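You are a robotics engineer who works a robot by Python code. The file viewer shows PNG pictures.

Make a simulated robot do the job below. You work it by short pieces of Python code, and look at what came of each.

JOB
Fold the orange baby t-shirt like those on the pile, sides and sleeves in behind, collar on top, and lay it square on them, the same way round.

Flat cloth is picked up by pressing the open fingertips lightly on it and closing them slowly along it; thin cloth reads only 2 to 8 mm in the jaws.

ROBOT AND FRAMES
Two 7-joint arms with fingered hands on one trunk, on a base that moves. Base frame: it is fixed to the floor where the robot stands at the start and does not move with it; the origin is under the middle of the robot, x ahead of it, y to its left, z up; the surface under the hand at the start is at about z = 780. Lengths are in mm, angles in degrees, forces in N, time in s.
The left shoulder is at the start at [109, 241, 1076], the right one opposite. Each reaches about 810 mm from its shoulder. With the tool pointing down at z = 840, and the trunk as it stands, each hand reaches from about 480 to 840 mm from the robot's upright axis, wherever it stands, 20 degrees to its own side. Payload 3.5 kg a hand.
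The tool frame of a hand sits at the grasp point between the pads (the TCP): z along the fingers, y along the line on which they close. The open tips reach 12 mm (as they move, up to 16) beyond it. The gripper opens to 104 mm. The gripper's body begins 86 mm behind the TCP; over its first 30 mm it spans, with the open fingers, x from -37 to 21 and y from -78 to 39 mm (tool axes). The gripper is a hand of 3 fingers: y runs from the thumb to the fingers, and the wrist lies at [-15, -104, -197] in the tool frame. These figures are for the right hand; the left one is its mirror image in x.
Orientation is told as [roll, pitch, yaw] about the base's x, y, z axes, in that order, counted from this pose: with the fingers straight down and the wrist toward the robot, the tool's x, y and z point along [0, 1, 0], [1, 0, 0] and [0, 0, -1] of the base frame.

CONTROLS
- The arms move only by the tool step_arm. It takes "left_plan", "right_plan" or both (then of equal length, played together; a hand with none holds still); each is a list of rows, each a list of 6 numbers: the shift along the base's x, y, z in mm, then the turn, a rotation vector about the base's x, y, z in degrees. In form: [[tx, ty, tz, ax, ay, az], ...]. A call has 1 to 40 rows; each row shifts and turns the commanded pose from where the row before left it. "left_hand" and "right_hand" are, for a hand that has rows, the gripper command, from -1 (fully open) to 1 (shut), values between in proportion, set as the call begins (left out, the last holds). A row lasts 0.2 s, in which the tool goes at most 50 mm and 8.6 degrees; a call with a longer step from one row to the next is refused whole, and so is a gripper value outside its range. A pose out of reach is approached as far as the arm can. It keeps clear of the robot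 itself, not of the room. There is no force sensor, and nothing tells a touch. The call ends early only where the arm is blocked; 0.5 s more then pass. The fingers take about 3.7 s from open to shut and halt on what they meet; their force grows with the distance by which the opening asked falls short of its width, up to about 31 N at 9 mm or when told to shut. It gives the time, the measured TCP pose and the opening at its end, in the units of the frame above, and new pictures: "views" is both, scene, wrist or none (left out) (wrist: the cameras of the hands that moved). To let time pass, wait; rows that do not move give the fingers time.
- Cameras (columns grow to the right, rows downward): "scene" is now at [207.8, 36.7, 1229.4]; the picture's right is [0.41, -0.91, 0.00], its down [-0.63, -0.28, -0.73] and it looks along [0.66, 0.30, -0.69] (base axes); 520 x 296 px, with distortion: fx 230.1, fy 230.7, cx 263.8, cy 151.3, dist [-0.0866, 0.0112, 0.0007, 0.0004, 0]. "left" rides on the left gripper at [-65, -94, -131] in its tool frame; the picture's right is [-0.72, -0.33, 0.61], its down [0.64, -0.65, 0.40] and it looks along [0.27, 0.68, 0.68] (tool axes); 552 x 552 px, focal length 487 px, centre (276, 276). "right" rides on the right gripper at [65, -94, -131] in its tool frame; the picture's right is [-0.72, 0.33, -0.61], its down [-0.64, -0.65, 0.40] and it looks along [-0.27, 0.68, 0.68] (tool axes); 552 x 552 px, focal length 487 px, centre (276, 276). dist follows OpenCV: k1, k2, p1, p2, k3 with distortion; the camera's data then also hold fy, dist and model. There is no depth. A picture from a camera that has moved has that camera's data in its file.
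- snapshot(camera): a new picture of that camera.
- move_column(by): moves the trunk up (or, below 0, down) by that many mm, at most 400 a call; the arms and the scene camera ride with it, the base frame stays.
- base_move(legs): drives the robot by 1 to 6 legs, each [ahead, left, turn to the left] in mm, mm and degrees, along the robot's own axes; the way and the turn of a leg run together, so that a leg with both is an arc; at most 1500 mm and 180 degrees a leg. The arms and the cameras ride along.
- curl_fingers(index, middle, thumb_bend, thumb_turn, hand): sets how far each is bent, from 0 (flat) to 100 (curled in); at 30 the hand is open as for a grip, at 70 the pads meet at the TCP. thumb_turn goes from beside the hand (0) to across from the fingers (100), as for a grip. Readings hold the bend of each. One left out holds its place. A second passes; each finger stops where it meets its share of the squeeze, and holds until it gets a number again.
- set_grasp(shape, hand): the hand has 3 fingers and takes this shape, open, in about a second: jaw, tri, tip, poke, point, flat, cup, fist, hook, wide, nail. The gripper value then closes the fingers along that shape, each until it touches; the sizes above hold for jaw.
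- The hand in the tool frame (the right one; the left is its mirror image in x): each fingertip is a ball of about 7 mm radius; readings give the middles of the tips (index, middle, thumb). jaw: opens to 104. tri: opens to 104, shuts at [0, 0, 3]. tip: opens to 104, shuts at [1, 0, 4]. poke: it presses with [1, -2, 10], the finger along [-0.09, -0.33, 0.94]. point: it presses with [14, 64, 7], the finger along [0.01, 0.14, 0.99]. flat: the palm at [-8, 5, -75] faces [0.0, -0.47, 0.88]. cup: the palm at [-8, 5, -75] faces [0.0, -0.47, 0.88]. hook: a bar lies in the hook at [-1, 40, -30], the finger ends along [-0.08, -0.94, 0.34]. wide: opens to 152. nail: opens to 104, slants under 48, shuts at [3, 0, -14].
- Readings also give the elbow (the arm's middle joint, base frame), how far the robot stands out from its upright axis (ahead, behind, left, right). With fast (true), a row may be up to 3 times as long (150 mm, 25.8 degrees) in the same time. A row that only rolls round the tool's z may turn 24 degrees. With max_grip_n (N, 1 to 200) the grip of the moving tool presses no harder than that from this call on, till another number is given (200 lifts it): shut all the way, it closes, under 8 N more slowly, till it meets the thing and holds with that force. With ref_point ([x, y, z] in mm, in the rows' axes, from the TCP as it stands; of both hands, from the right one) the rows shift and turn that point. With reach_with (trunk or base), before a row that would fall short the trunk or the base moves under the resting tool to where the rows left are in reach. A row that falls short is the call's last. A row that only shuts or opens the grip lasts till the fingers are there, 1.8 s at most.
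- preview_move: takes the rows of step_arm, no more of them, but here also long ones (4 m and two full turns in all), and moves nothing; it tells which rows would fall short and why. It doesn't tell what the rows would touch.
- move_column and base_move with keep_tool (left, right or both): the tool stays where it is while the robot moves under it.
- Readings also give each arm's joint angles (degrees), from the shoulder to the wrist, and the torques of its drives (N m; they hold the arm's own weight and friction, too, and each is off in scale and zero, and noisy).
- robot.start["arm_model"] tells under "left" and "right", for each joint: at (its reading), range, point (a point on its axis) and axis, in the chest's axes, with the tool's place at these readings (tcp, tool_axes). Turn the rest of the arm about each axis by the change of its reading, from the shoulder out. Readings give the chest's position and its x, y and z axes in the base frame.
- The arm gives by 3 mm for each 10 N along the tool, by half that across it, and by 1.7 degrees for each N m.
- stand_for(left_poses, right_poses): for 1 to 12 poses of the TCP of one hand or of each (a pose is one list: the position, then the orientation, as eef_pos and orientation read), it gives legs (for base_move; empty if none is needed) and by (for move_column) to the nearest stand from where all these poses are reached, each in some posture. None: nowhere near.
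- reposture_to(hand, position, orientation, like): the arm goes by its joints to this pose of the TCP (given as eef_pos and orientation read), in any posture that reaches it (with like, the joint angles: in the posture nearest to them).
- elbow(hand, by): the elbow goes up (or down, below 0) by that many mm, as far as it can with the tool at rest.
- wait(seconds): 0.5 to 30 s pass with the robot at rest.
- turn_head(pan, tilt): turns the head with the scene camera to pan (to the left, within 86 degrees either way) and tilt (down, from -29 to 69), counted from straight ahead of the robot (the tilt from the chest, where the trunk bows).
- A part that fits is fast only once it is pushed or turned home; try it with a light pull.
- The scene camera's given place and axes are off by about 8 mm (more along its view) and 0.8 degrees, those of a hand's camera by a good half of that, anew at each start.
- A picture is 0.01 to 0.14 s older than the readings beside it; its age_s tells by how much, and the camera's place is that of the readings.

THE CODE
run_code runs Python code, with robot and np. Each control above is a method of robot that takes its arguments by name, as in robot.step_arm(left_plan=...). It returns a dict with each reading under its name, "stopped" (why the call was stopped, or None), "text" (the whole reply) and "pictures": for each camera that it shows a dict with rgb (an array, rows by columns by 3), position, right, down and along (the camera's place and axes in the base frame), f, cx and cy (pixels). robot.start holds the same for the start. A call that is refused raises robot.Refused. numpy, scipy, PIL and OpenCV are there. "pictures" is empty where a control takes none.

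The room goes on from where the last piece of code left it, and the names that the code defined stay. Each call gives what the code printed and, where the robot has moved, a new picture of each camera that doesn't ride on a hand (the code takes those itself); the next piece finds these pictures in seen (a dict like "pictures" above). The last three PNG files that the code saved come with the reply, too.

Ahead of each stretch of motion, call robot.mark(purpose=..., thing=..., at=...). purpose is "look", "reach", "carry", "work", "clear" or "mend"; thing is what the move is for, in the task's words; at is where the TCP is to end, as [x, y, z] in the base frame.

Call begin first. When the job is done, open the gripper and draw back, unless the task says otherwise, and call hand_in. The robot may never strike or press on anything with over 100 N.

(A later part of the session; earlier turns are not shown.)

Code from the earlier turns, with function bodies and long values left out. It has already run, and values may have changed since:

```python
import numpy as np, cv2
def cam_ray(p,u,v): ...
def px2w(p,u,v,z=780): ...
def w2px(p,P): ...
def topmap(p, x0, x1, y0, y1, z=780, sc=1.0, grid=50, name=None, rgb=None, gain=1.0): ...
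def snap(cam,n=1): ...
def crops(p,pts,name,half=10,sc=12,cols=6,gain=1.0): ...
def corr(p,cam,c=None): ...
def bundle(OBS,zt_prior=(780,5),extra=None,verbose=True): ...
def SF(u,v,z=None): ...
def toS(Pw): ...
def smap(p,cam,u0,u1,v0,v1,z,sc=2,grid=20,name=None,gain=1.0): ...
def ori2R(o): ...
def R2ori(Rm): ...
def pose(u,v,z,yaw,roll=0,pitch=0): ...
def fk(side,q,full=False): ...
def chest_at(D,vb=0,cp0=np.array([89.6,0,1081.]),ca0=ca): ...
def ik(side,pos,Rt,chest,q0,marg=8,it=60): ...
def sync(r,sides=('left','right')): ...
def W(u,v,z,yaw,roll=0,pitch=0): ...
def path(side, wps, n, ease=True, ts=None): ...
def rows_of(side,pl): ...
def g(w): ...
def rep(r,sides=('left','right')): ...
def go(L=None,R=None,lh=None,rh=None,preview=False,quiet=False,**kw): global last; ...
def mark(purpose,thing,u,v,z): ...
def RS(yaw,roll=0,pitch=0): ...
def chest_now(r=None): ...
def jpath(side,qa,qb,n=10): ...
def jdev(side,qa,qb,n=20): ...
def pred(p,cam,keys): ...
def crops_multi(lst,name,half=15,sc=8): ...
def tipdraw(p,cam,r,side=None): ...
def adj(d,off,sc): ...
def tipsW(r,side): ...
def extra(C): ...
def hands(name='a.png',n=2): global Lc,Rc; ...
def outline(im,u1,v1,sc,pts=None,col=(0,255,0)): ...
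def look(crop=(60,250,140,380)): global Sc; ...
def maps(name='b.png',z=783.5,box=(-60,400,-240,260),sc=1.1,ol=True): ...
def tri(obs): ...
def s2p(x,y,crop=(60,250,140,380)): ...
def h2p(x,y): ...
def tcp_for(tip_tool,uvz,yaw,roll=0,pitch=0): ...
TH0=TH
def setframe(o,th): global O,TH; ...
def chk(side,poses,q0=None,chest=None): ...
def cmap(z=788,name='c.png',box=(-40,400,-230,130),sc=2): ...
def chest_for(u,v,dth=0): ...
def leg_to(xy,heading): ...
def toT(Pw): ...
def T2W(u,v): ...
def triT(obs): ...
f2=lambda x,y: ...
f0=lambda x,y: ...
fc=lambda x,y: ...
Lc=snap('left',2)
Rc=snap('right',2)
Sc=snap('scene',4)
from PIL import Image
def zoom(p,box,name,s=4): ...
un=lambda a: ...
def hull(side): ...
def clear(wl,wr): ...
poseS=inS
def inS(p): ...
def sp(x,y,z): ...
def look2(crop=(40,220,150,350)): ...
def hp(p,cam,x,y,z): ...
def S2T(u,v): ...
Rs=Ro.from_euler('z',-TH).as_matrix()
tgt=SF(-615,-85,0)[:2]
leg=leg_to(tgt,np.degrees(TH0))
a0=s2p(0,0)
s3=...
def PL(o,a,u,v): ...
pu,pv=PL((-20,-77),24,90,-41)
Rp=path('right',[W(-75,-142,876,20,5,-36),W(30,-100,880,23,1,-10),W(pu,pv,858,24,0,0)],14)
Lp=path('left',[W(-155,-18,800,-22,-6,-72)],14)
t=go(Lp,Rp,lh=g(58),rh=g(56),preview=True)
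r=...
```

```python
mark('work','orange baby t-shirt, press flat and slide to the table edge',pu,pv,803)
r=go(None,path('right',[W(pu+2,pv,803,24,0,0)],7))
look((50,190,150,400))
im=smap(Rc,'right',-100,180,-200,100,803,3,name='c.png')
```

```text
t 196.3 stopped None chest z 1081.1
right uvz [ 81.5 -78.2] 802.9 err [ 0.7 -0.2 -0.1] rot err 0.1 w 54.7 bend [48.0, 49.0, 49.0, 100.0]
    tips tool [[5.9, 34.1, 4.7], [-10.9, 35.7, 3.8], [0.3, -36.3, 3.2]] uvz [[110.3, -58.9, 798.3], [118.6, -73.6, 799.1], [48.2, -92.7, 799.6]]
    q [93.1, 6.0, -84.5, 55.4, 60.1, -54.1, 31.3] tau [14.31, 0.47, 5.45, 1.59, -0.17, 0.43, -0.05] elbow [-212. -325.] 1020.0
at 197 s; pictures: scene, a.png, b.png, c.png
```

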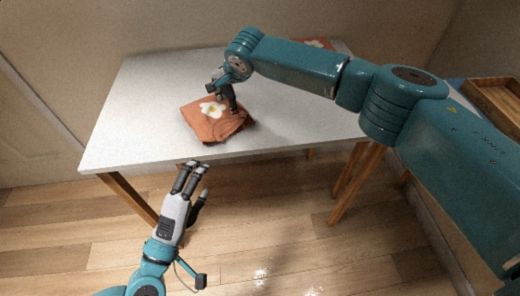

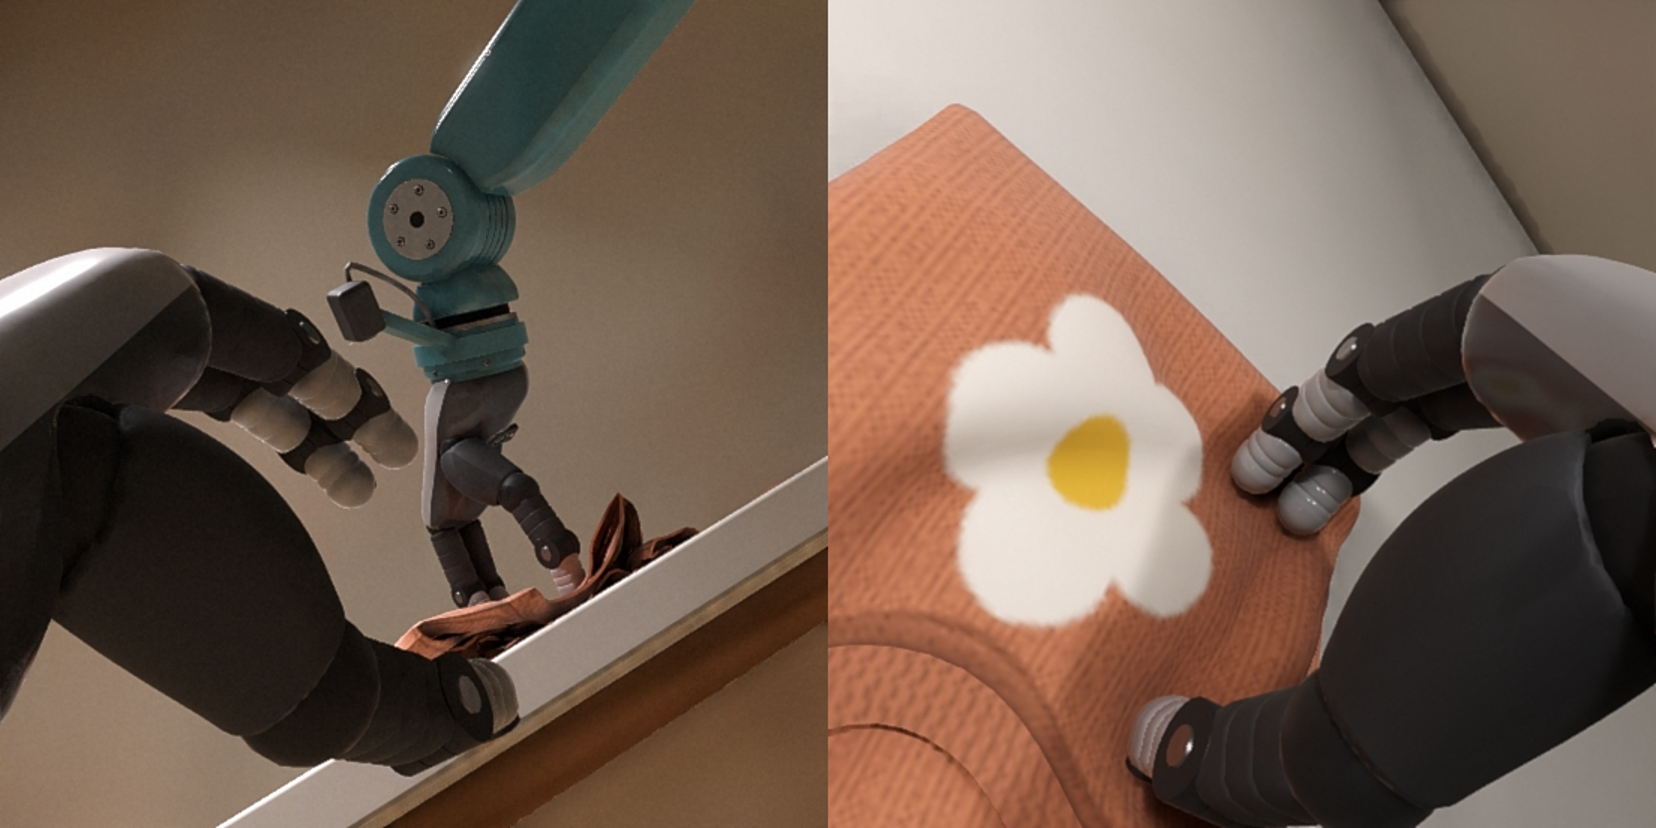

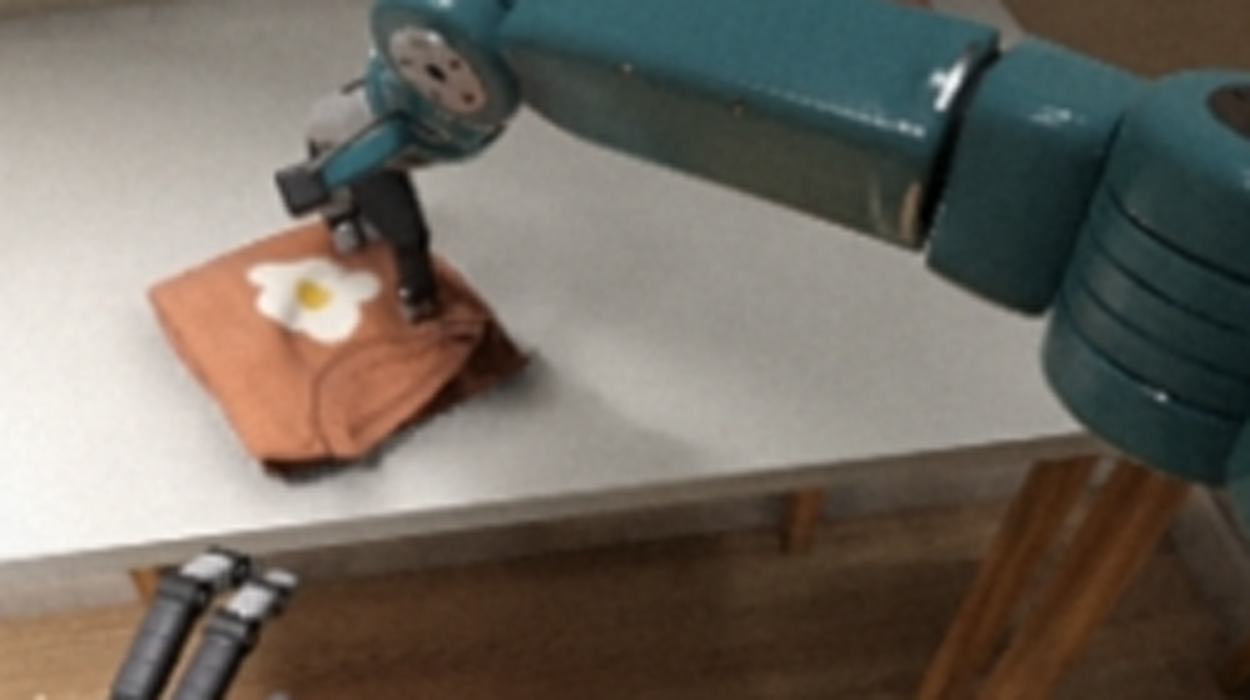

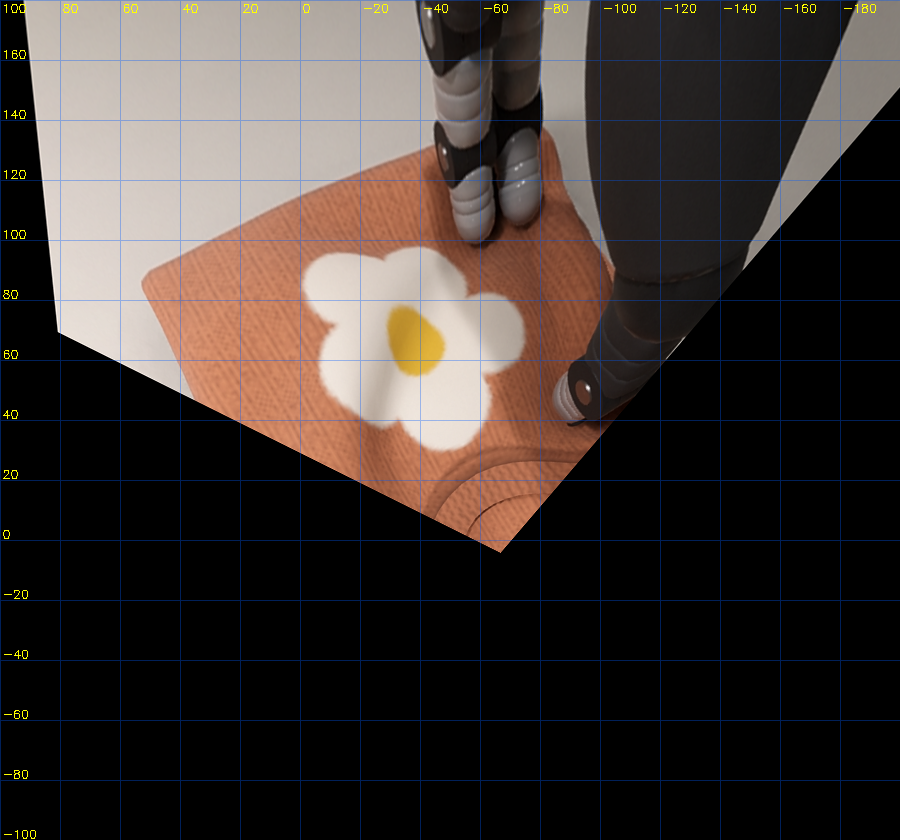

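```python
A=np.array([81,-78,24.]); Bv=np.array([-14.7,-120,1.5])
def sl(f):
    x=A+(Bv-A)*f; return W(x[0],x[1],802,x[2],0,0)
mark('work','orange baby t-shirt, slide to the table edge',Bv[0],Bv[1],802)
r=go(None,path('right',[sl(0.3)],6))
look((50,190,150,400))
im=smap(Sc,'scene',-140,180,-220,120,803,3,name='c.png')
```

```text
t 198.1 stopped None chest z 1081.1
right uvz [ 52.8 -91.1] 802.1 err [ 0.6 -0.4  0.1] rot err 0.2 w 55.9 bend [48.0, 48.0, 48.0, 100.0]
    tips tool [[5.9, 34.1, 4.7], [-10.9, 35.7, 3.8], [0.3, -36.3, 3.2]] uvz [[83.7, -75.4, 797.5], [90.1, -91.0, 798.4], [18.1, -101.6, 798.8]]
    q [92.6, 12.0, -85.9, 70.4, 51.5, -60.7, 48.6] tau [13.29, -0.28, 6.31, 1.38, -0.2, 0.14, -0.02] elbow [-214. -357.] 1016.0
at 198 s; pictures: scene, a.png, b.png, c.png
```

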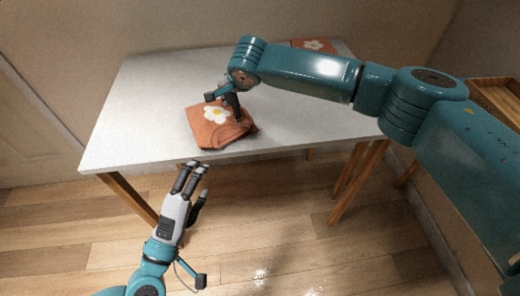

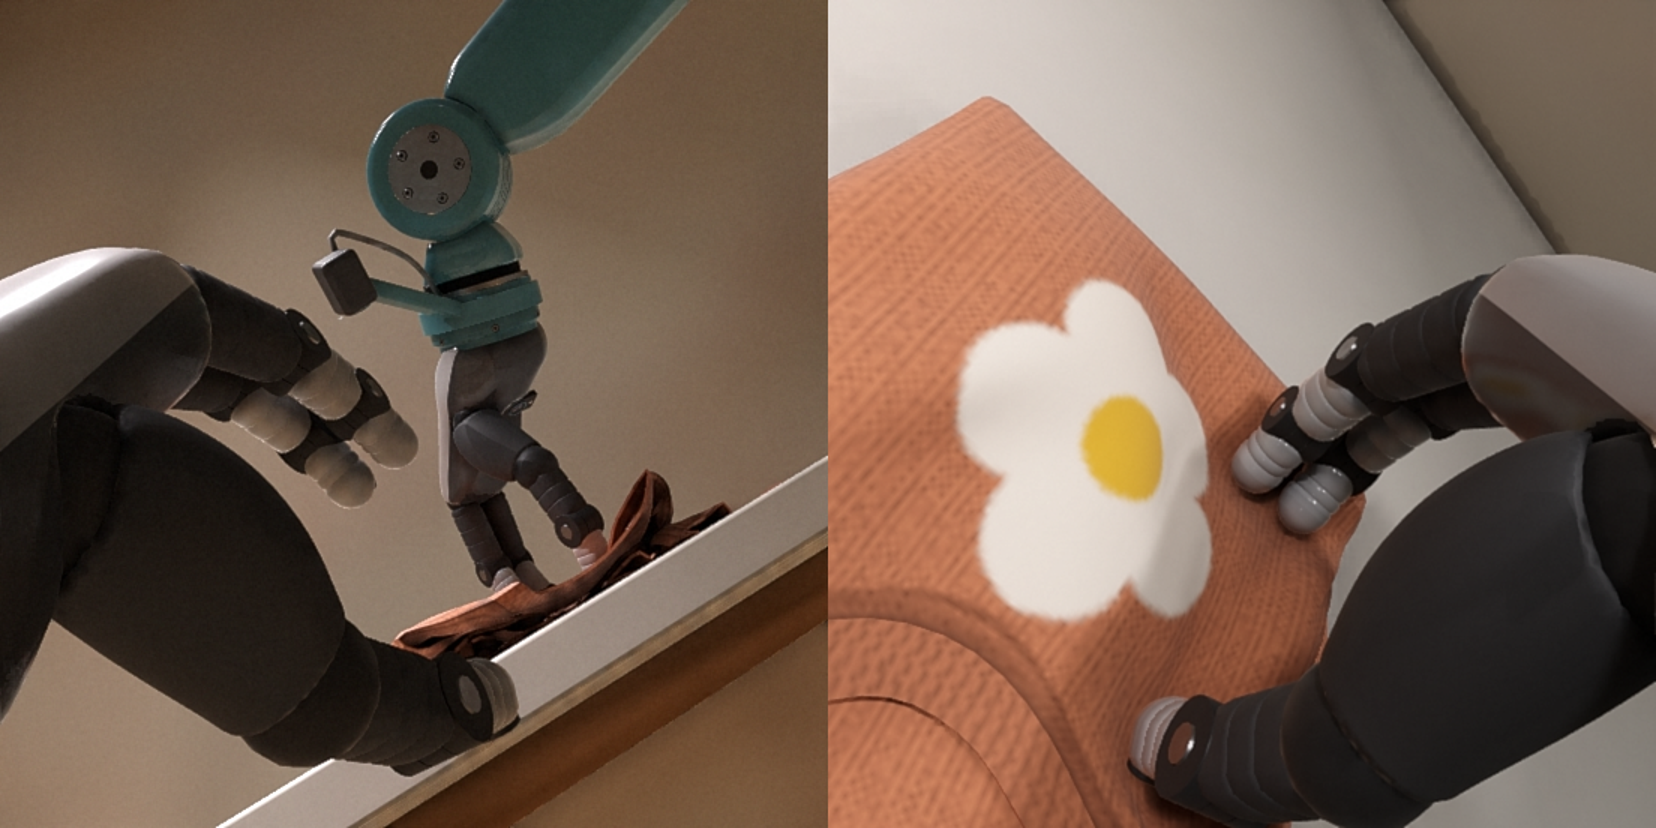

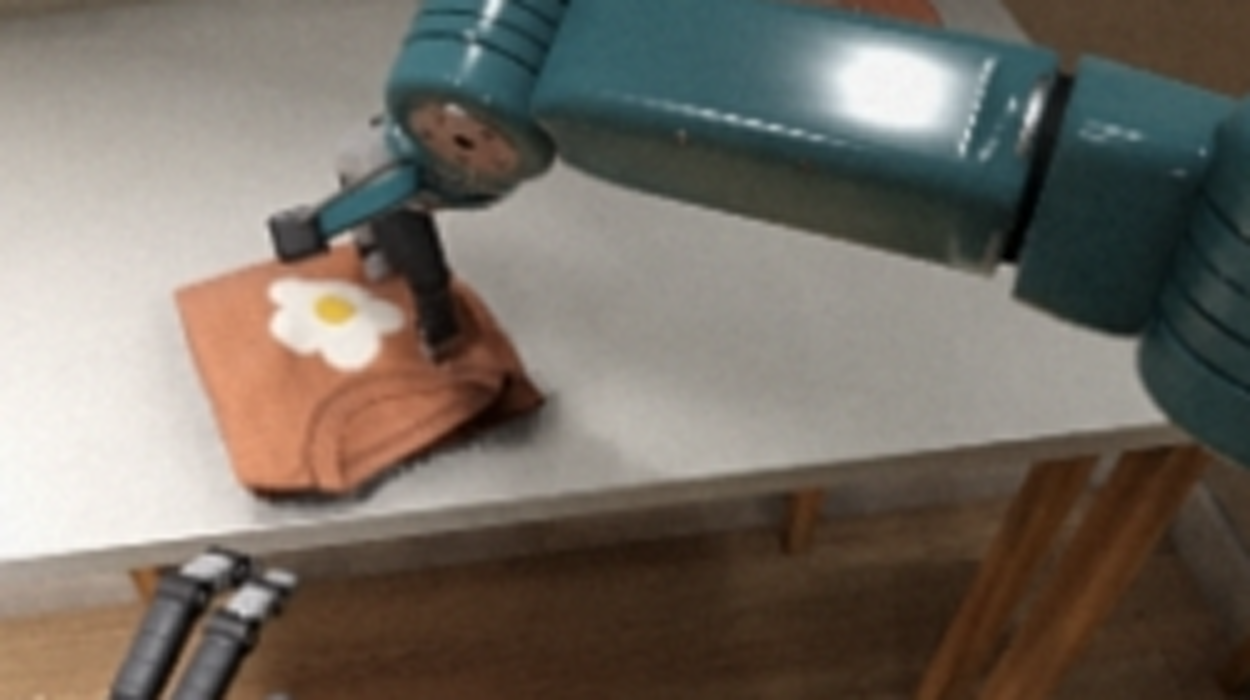

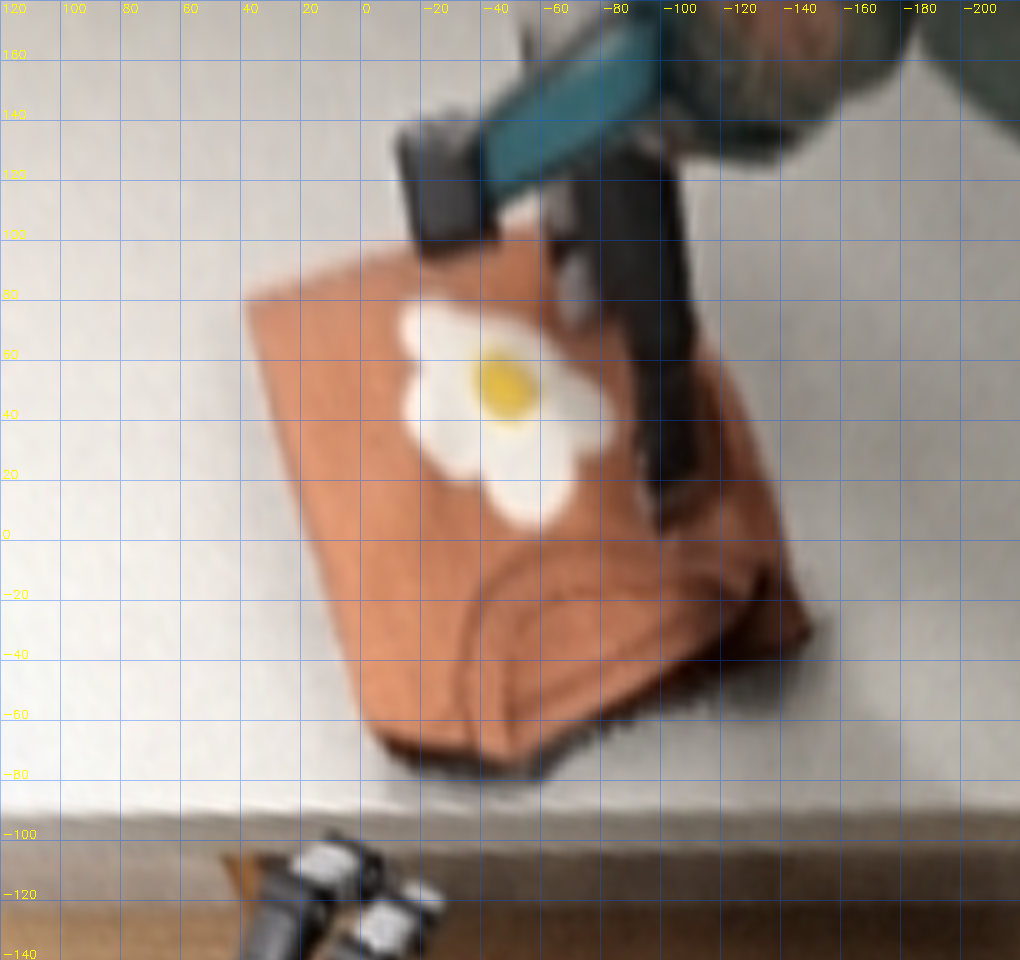

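```python
Bv=np.array([-12,-119,4.5])
r=go(None,path('right',[W(Bv[0],Bv[1],802,Bv[2],0,0)],11))
look((70,210,150,400))
im=smap(Sc,'scene',-180,140,-220,120,800,3,name='c.png')
```

```text
t 200.6 stopped None chest z 1080.1
right uvz [ -11.7 -119.2] 802.2 err [ 0.3 -0.2  0.2] rot err 0.1 w 56.2 bend [48.0, 48.0, 48.0, 100.0]
    tips tool [[5.9, 34.1, 4.7], [-10.9, 35.7, 3.8], [0.3, -36.3, 3.2]] uvz [[21.8, -110.7, 797.5], [24.7, -127.3, 798.4], [-47.9, -121.8, 799.0]]
    q [91.8, 20.4, -87.7, 93.6, 42.8, -76.0, 73.4] tau [12.36, -0.69, 6.51, 1.97, -0.33, 0.05, -0.04] elbow [-223. -401.] 1012.0
at 201 s; pictures: scene, a.png, b.png, c.png
```

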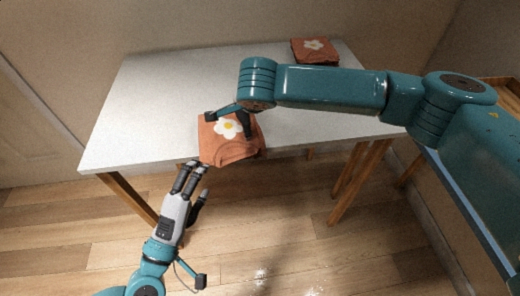

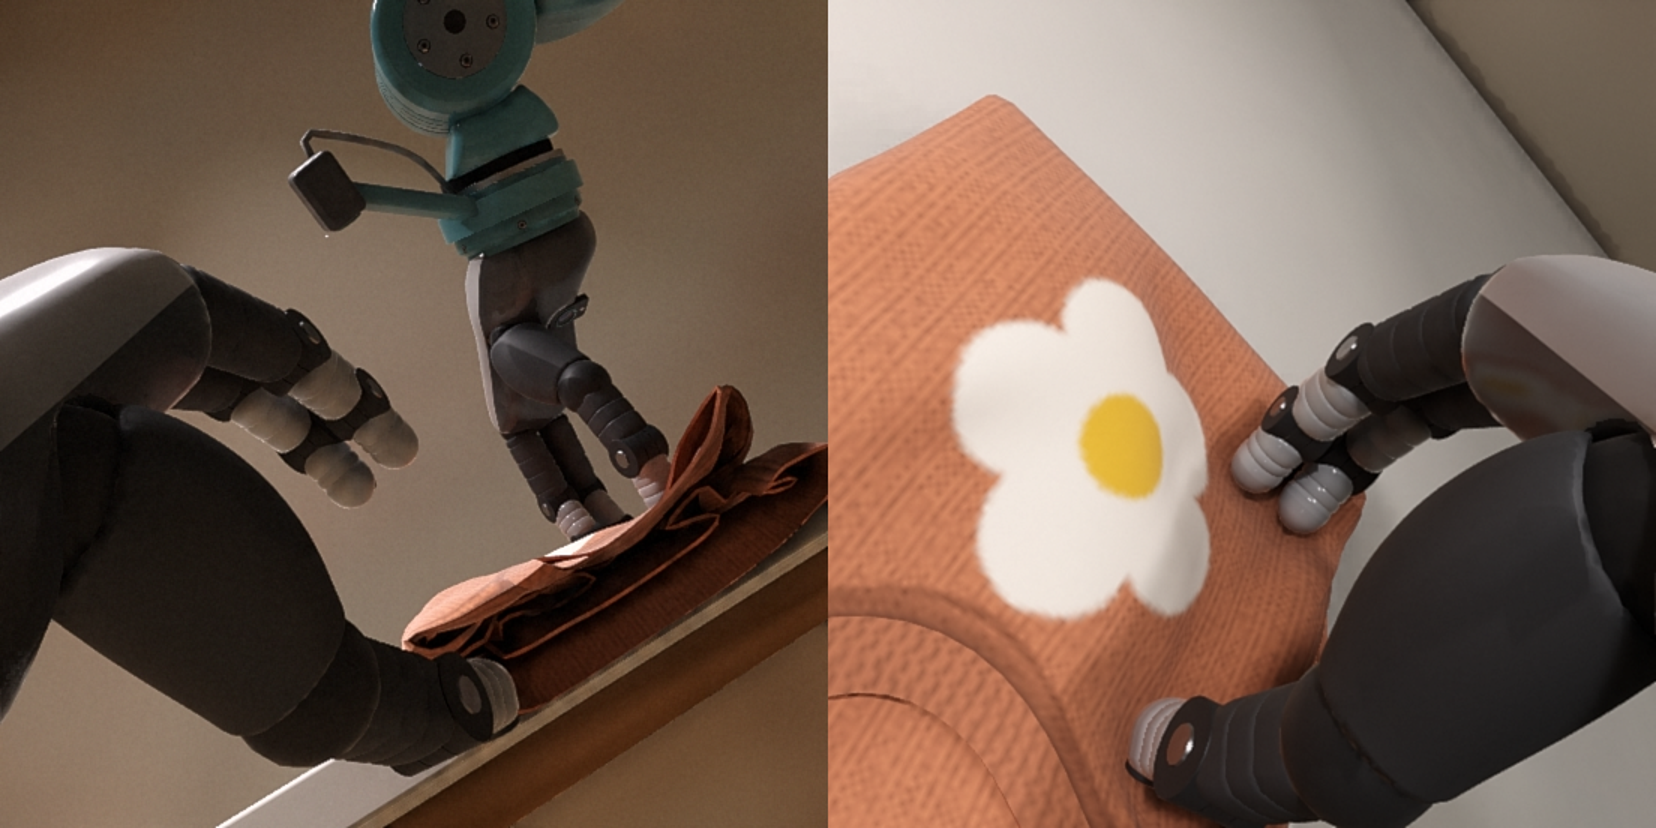

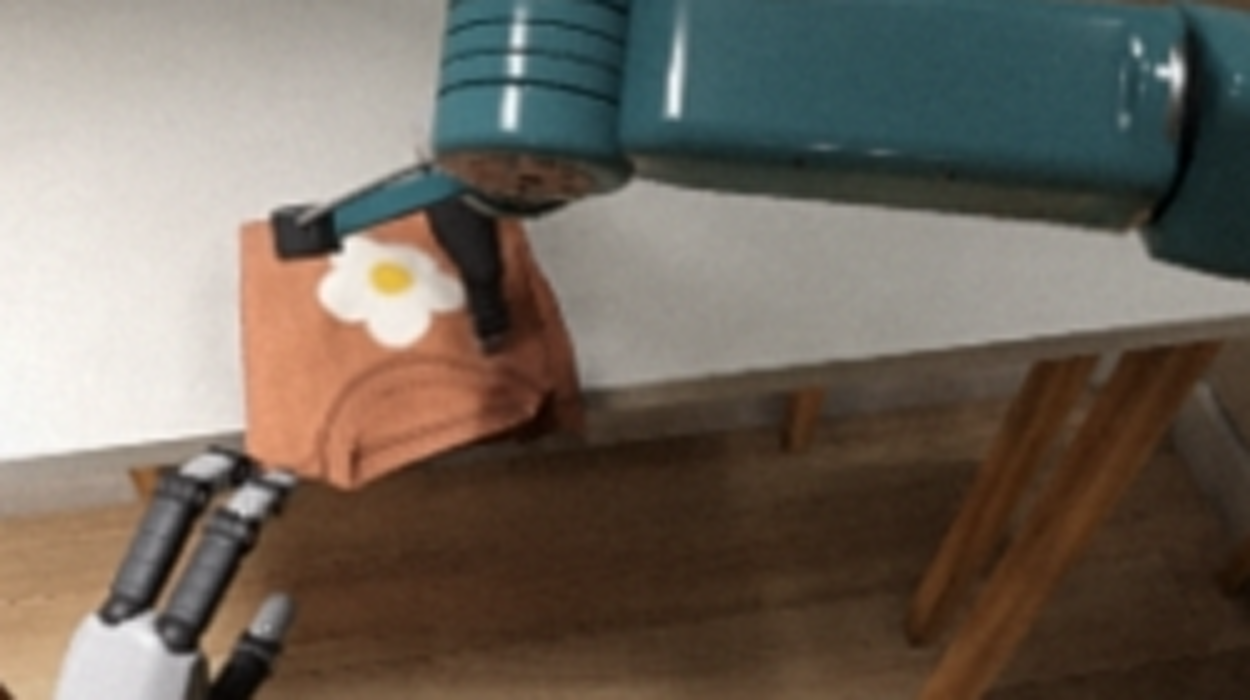

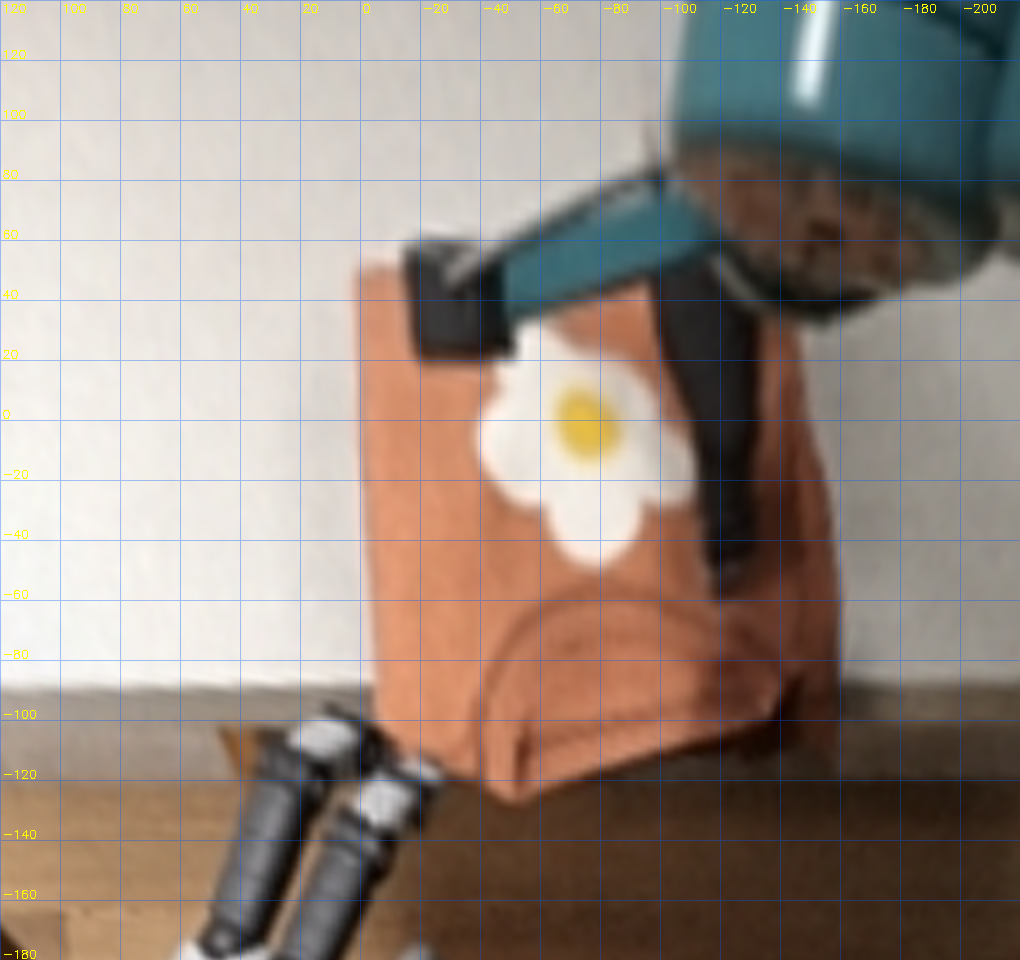

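```python
im=Image.fromarray(np.clip(255*(Lc['rgb']/255.)**0.6,0,255).astype(np.uint8)).crop((250,240,552,510)).resize((1208,1080),Image.BICUBIC); im.save('c.png')
cr=(70,210,150,400)
print('L shoulder',tri([(Lc,'left',h2p(403,640)),(Sc,'scene',s3(250,452,cr))]))
print('L collar tip',tri([(Lc,'left',h2p(575,568)),(Sc,'scene',s3(348,490,cr))]))
print('R shoulder',tri([(Lc,'left',h2p(720,386)),(Sc,'scene',s3(545,400,cr))]))
# table edge: intersect left-camera rays with z=780.5
for x,y in [(222,824),(330,760)]:
    print('edge by left cam',hp(Lc,'left',x,y,780.5))
for x,y in [(100,450),(230,435),(650,385),(900,355)]:
    P=px2w(corr(Sc,'scene'),*s3(x,y,cr),780.5); print('edge by scene',np.round(toS(P),1))
print(inS(corr(Lc,'left'))['position'])
```

```text
L shoulder (array([-96.8,  -6.1, 794.6]), [0.2, 0.2])
L collar tip (array([-118.9,  -53.5,  784.4]), [5.2, 5.2])
R shoulder (array([-100.7, -141.4,  812.9]), [0.0, 0.0])
edge by left cam [-56.5  74.6]
edge by left cam [-50.9  35.4]
edge by scene [-74.7  69.1]
edge by scene [-74.7   7.2]
edge by scene [ -73.7 -196.6]
edge by scene [ -72.7 -325.6]
[-328.15913214   -7.01865081  752.04984251]
at 201 s; pictures: c.png
```

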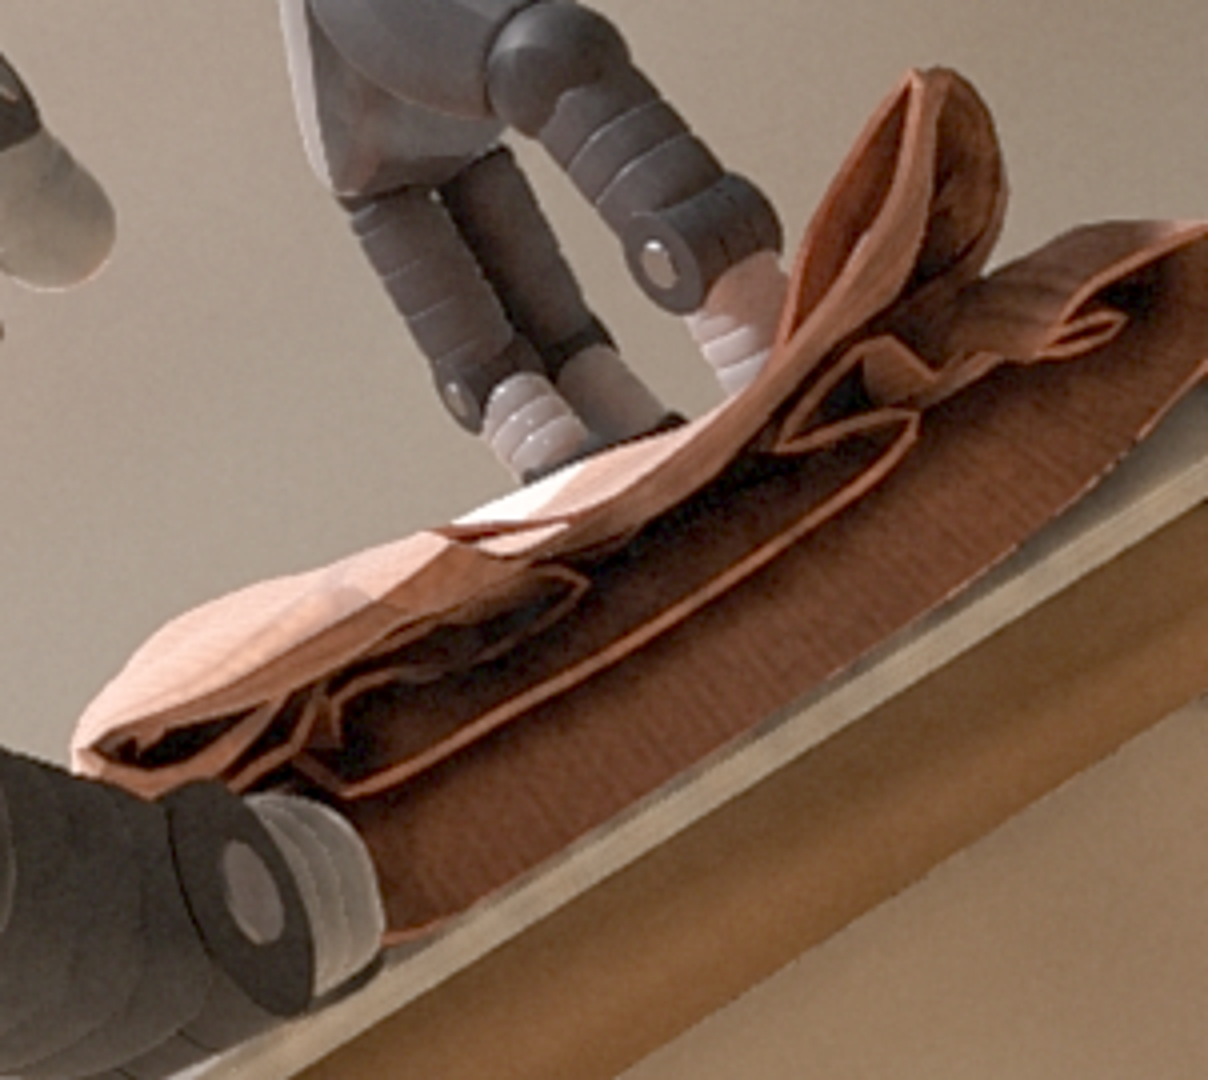

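```python
mark('work','orange baby t-shirt, slide to the table edge',-20,-118,802)
r=go(path('left',[W(-140,-20,782,-22,-6,-72)],5),path('right',[W(-20,-118,802,6.5,0,0)],5),lh=g(70))
look(cr)
im=Image.fromarray(np.clip(255*(Lc['rgb']/255.)**0.6,0,255).astype(np.uint8)).crop((200,200,552,552)).resize((1056,1056),Image.BICUBIC); im.save('c.png')
```

```text
t 202.3 stopped None chest z 1080.1
left uvz [-140.   -20.2] 782.3 err [ 0.  -0.2  0.3] rot err 0.3 w 67.3 bend [43.0, 43.0, 45.0, 99.0]
    tips tool [[-6.2, 42.5, 4.3], [10.4, 42.0, 2.5], [0.5, -41.6, 3.2]] uvz [[-126.9, -32.5, 821.5], [-120.9, -16.9, 821.1], [-149.2, -16.4, 741.8]]
    q [23.3, 38.8, -65.3, 109.5, -105.9, -48.0, 129.7] tau [5.02, 3.05, 2.54, 5.02, -0.53, -0.51, 0.03] elbow [-456.  328.] 829.0
right uvz [ -19.8 -118.4] 802.0 err [ 0.2 -0.3  0. ] rot err 0.1 w 56.2 bend [48.0, 49.0, 48.0, 100.0]
    tips tool [[5.9, 34.1, 4.7], [-10.9, 35.7, 3.8], [0.3, -36.3, 3.2]] uvz [[13.4, -108.7, 797.4], [16.9, -125.2, 798.3], [-55.9, -122.1, 798.7]]
    q [91.6, 21.3, -87.8, 95.8, 42.6, -75.9, 72.9] tau [12.61, -0.03, 6.66, 1.89, -0.31, 0.17, -0.07] elbow [-224. -405.] 1011.0
at 202 s; pictures: scene, a.png, b.png, c.png
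```

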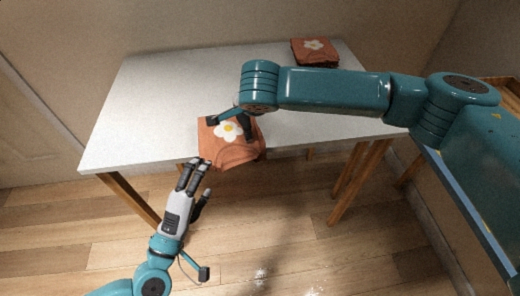

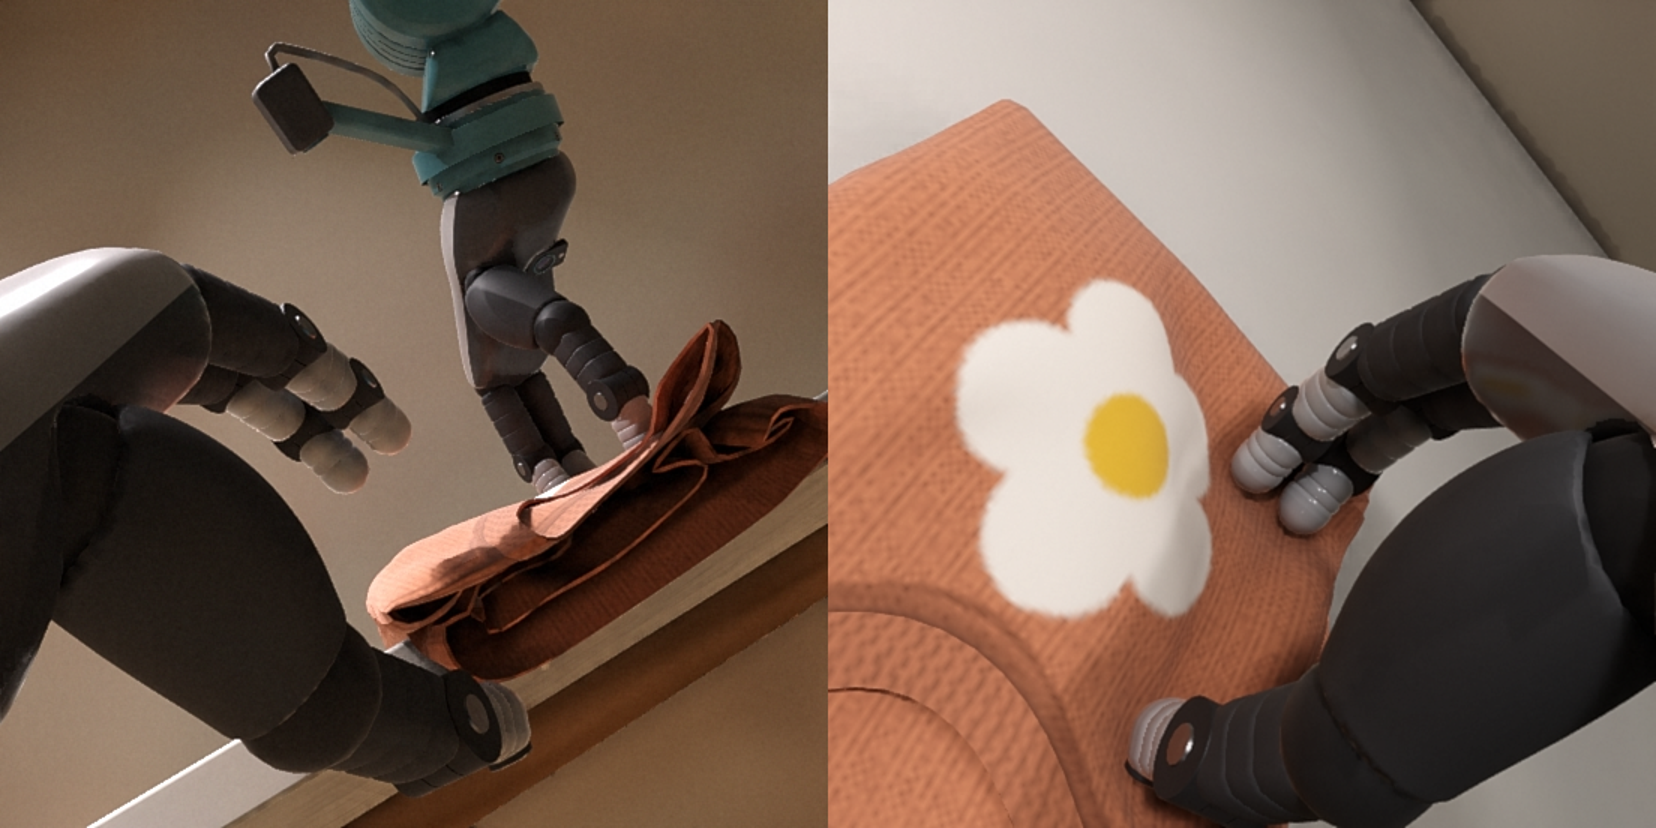

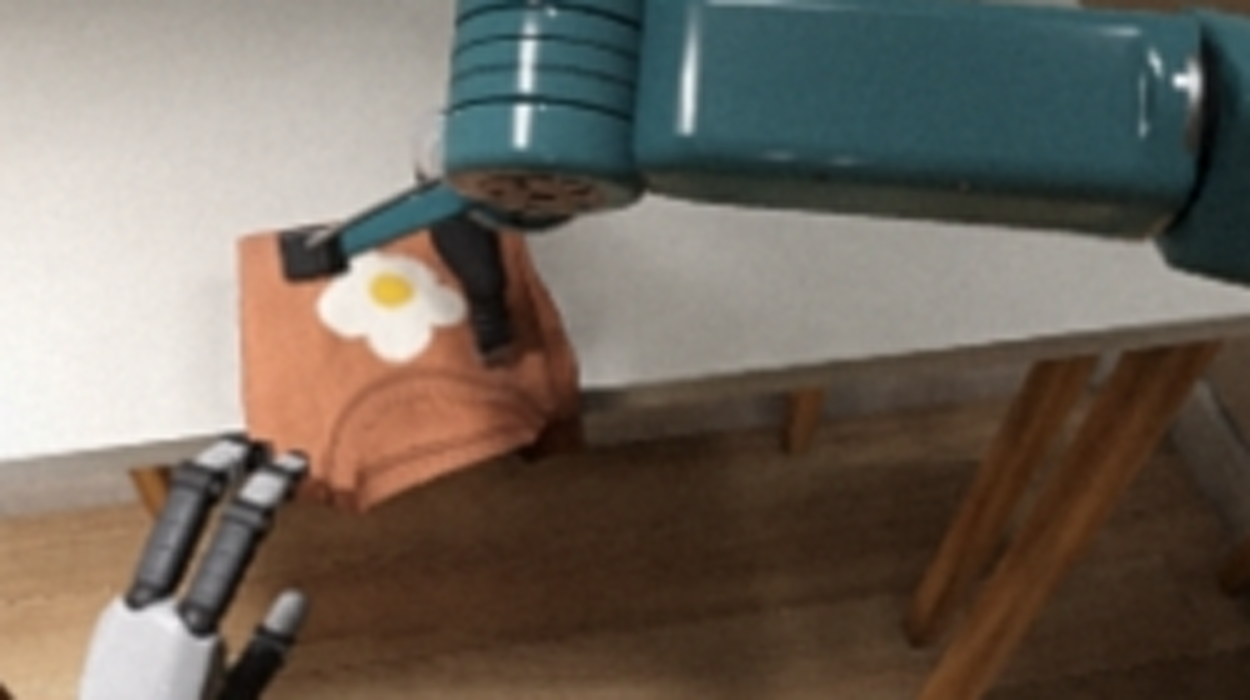

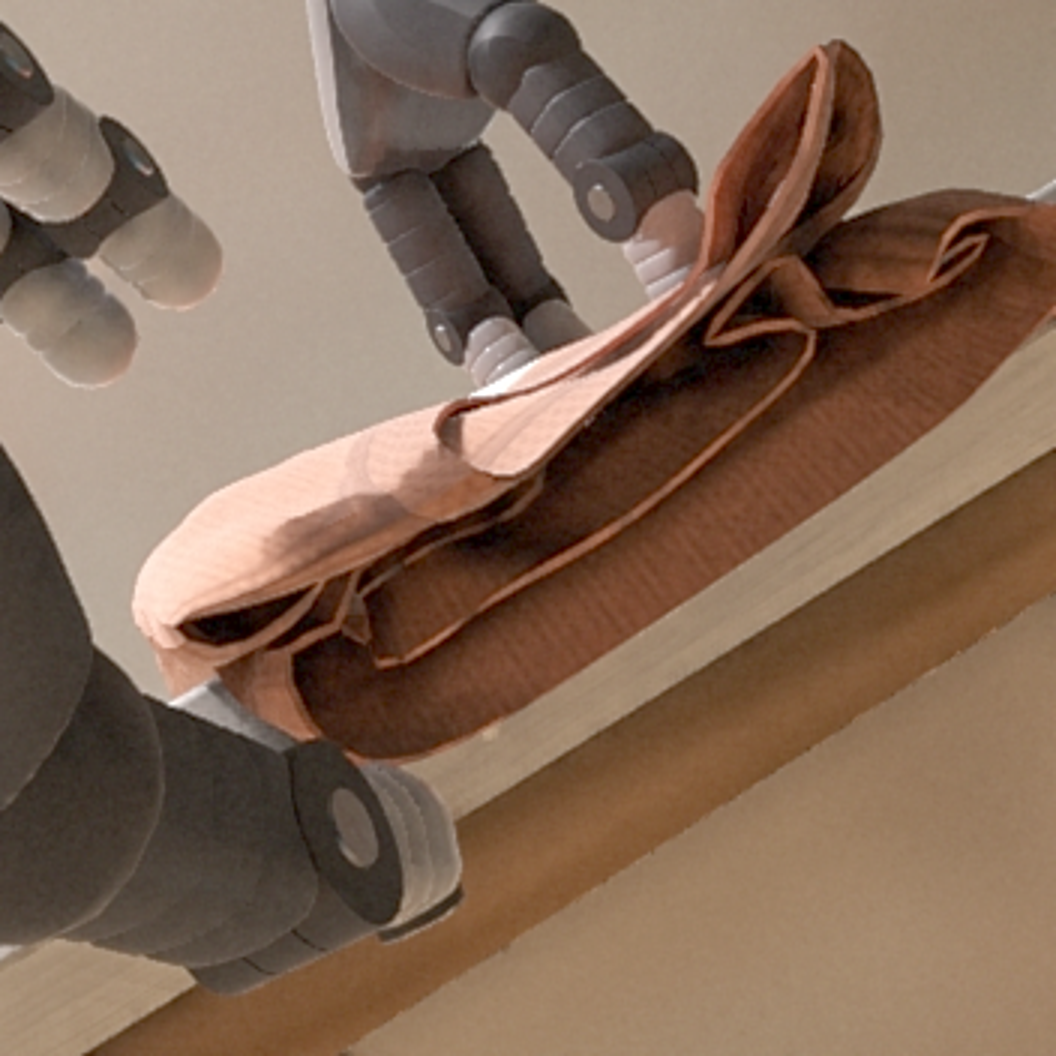

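```python
def rayS(p,cam,px):
    q=corr(p,cam); a=np.array(q['position'],float); b=np.array(px2w(q,px[0],px[1],a[2]+1.0),float)
    # direction from camera axes (pinhole for hand cameras)
    d=np.array(q['along'])+np.array(q['right'])*(px[0]-q['cx'])/q['f']+np.array(q['down'])*(px[1]-q['cy'])/q['f']
    return np.r_[toS(a),a[2]], Rs@d
def atu(p,cam,px,u):
    o,d=rayS(p,cam,px); return np.round(o+d*(u-o[0])/d[0],1)
for nm,x,y,us in [('hem',400,765,(-82,-95)),('hem',600,650,(-82,-95)),('hem',900,440,(-82,-95)),('tube',292,660,(-90,-100)),('shoulder',175,625,(-100,-110)),('top',230,485,(-70,-90)),('table top edge',205,685,(-73,))]:
    print(nm,[atu(Lc,'left',(200+x/3,200+y/3),u) for u in us])
print('table top',atu(Lc,'left',h2p(150,790),-73),'bottom',atu(Lc,'left',h2p(250,812),-73))
```

```text
hem [array([-82. , -27.7, 751.5]), array([-95. , -26.6, 750.5])]
hem [array([-82. , -62.7, 750.5]), array([-95. , -59.7, 749.5])]
hem [array([ -82. , -122.4,  753.5]), array([ -95. , -116. ,  752.4])]
tube [array([-90. , -21.1, 771.3]), array([-100. ,  -20.5,  769.6])]
shoulder [array([-100. ,   -8.4,  782.3]), array([-110. ,   -8.5,  780.1])]
top [array([-70. , -27.7, 805.1]), array([-90. , -26.2, 799.2])]
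table top edge [array([-73. ,  -8. , 777.7])]
table top [-73.   78.7 778.5] bottom [-73.   54.3 758.2]
at 202 s; pictures: none, as the robot has not moved
```

```python
oL=(-22,-6,-72)
tl=tcp_for((0.5,-41.6,3.2),(-77,-26,739),*oL); print(tl)
wl0=tl if isinstance(tl,tuple) and len(tl)==2 else W(*tl,*oL)
pl=poseS(wl0)[0]; print(pl)
mark('reach','orange baby t-shirt, folded, left corner',*pl)
r=go(path('left',[W(-118,-24,779,*oL),wl0],8),None)
look(cr)
im=Image.fromarray(np.clip(255*(Lc['rgb']/255.)**0.6,0,255).astype(np.uint8)).crop((200,200,552,552)).resize((1056,1056),Image.BICUBIC); im.save('c.png')
```

```text
(array([419.66989283, 218.45854096, 779.56353895]), array([[ 0.27563317,  0.3040372 ,  0.91191433],
       [ 0.96072004, -0.05525292, -0.27196345],
       [-0.03230107,  0.95105652, -0.30732417]]))
[-67.99432948 -29.81408003 779.56353895]
t 205.2 stopped None chest z 1080.1
left uvz [-69.1 -30.5] 779.3 err [-1.  -0.9 -0.3] rot err 0.3 w 67.3 bend [43.0, 43.0, 45.0, 99.0]
    tips tool [[-6.2, 42.5, 4.3], [10.4, 42.0, 2.5], [0.5, -41.6, 3.2]] uvz [[-56.0, -42.8, 818.5], [-50.0, -27.2, 818.1], [-78.3, -26.6, 738.8]]
    q [32.2, 32.8, -63.8, 98.1, -104.5, -43.4, 135.4] tau [7.07, 1.2, 3.12, 4.67, -0.51, -0.64, 0.08] elbow [-414.  301.] 824.0
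at 205 s; pictures: scene, a.png, b.png, c.png
```

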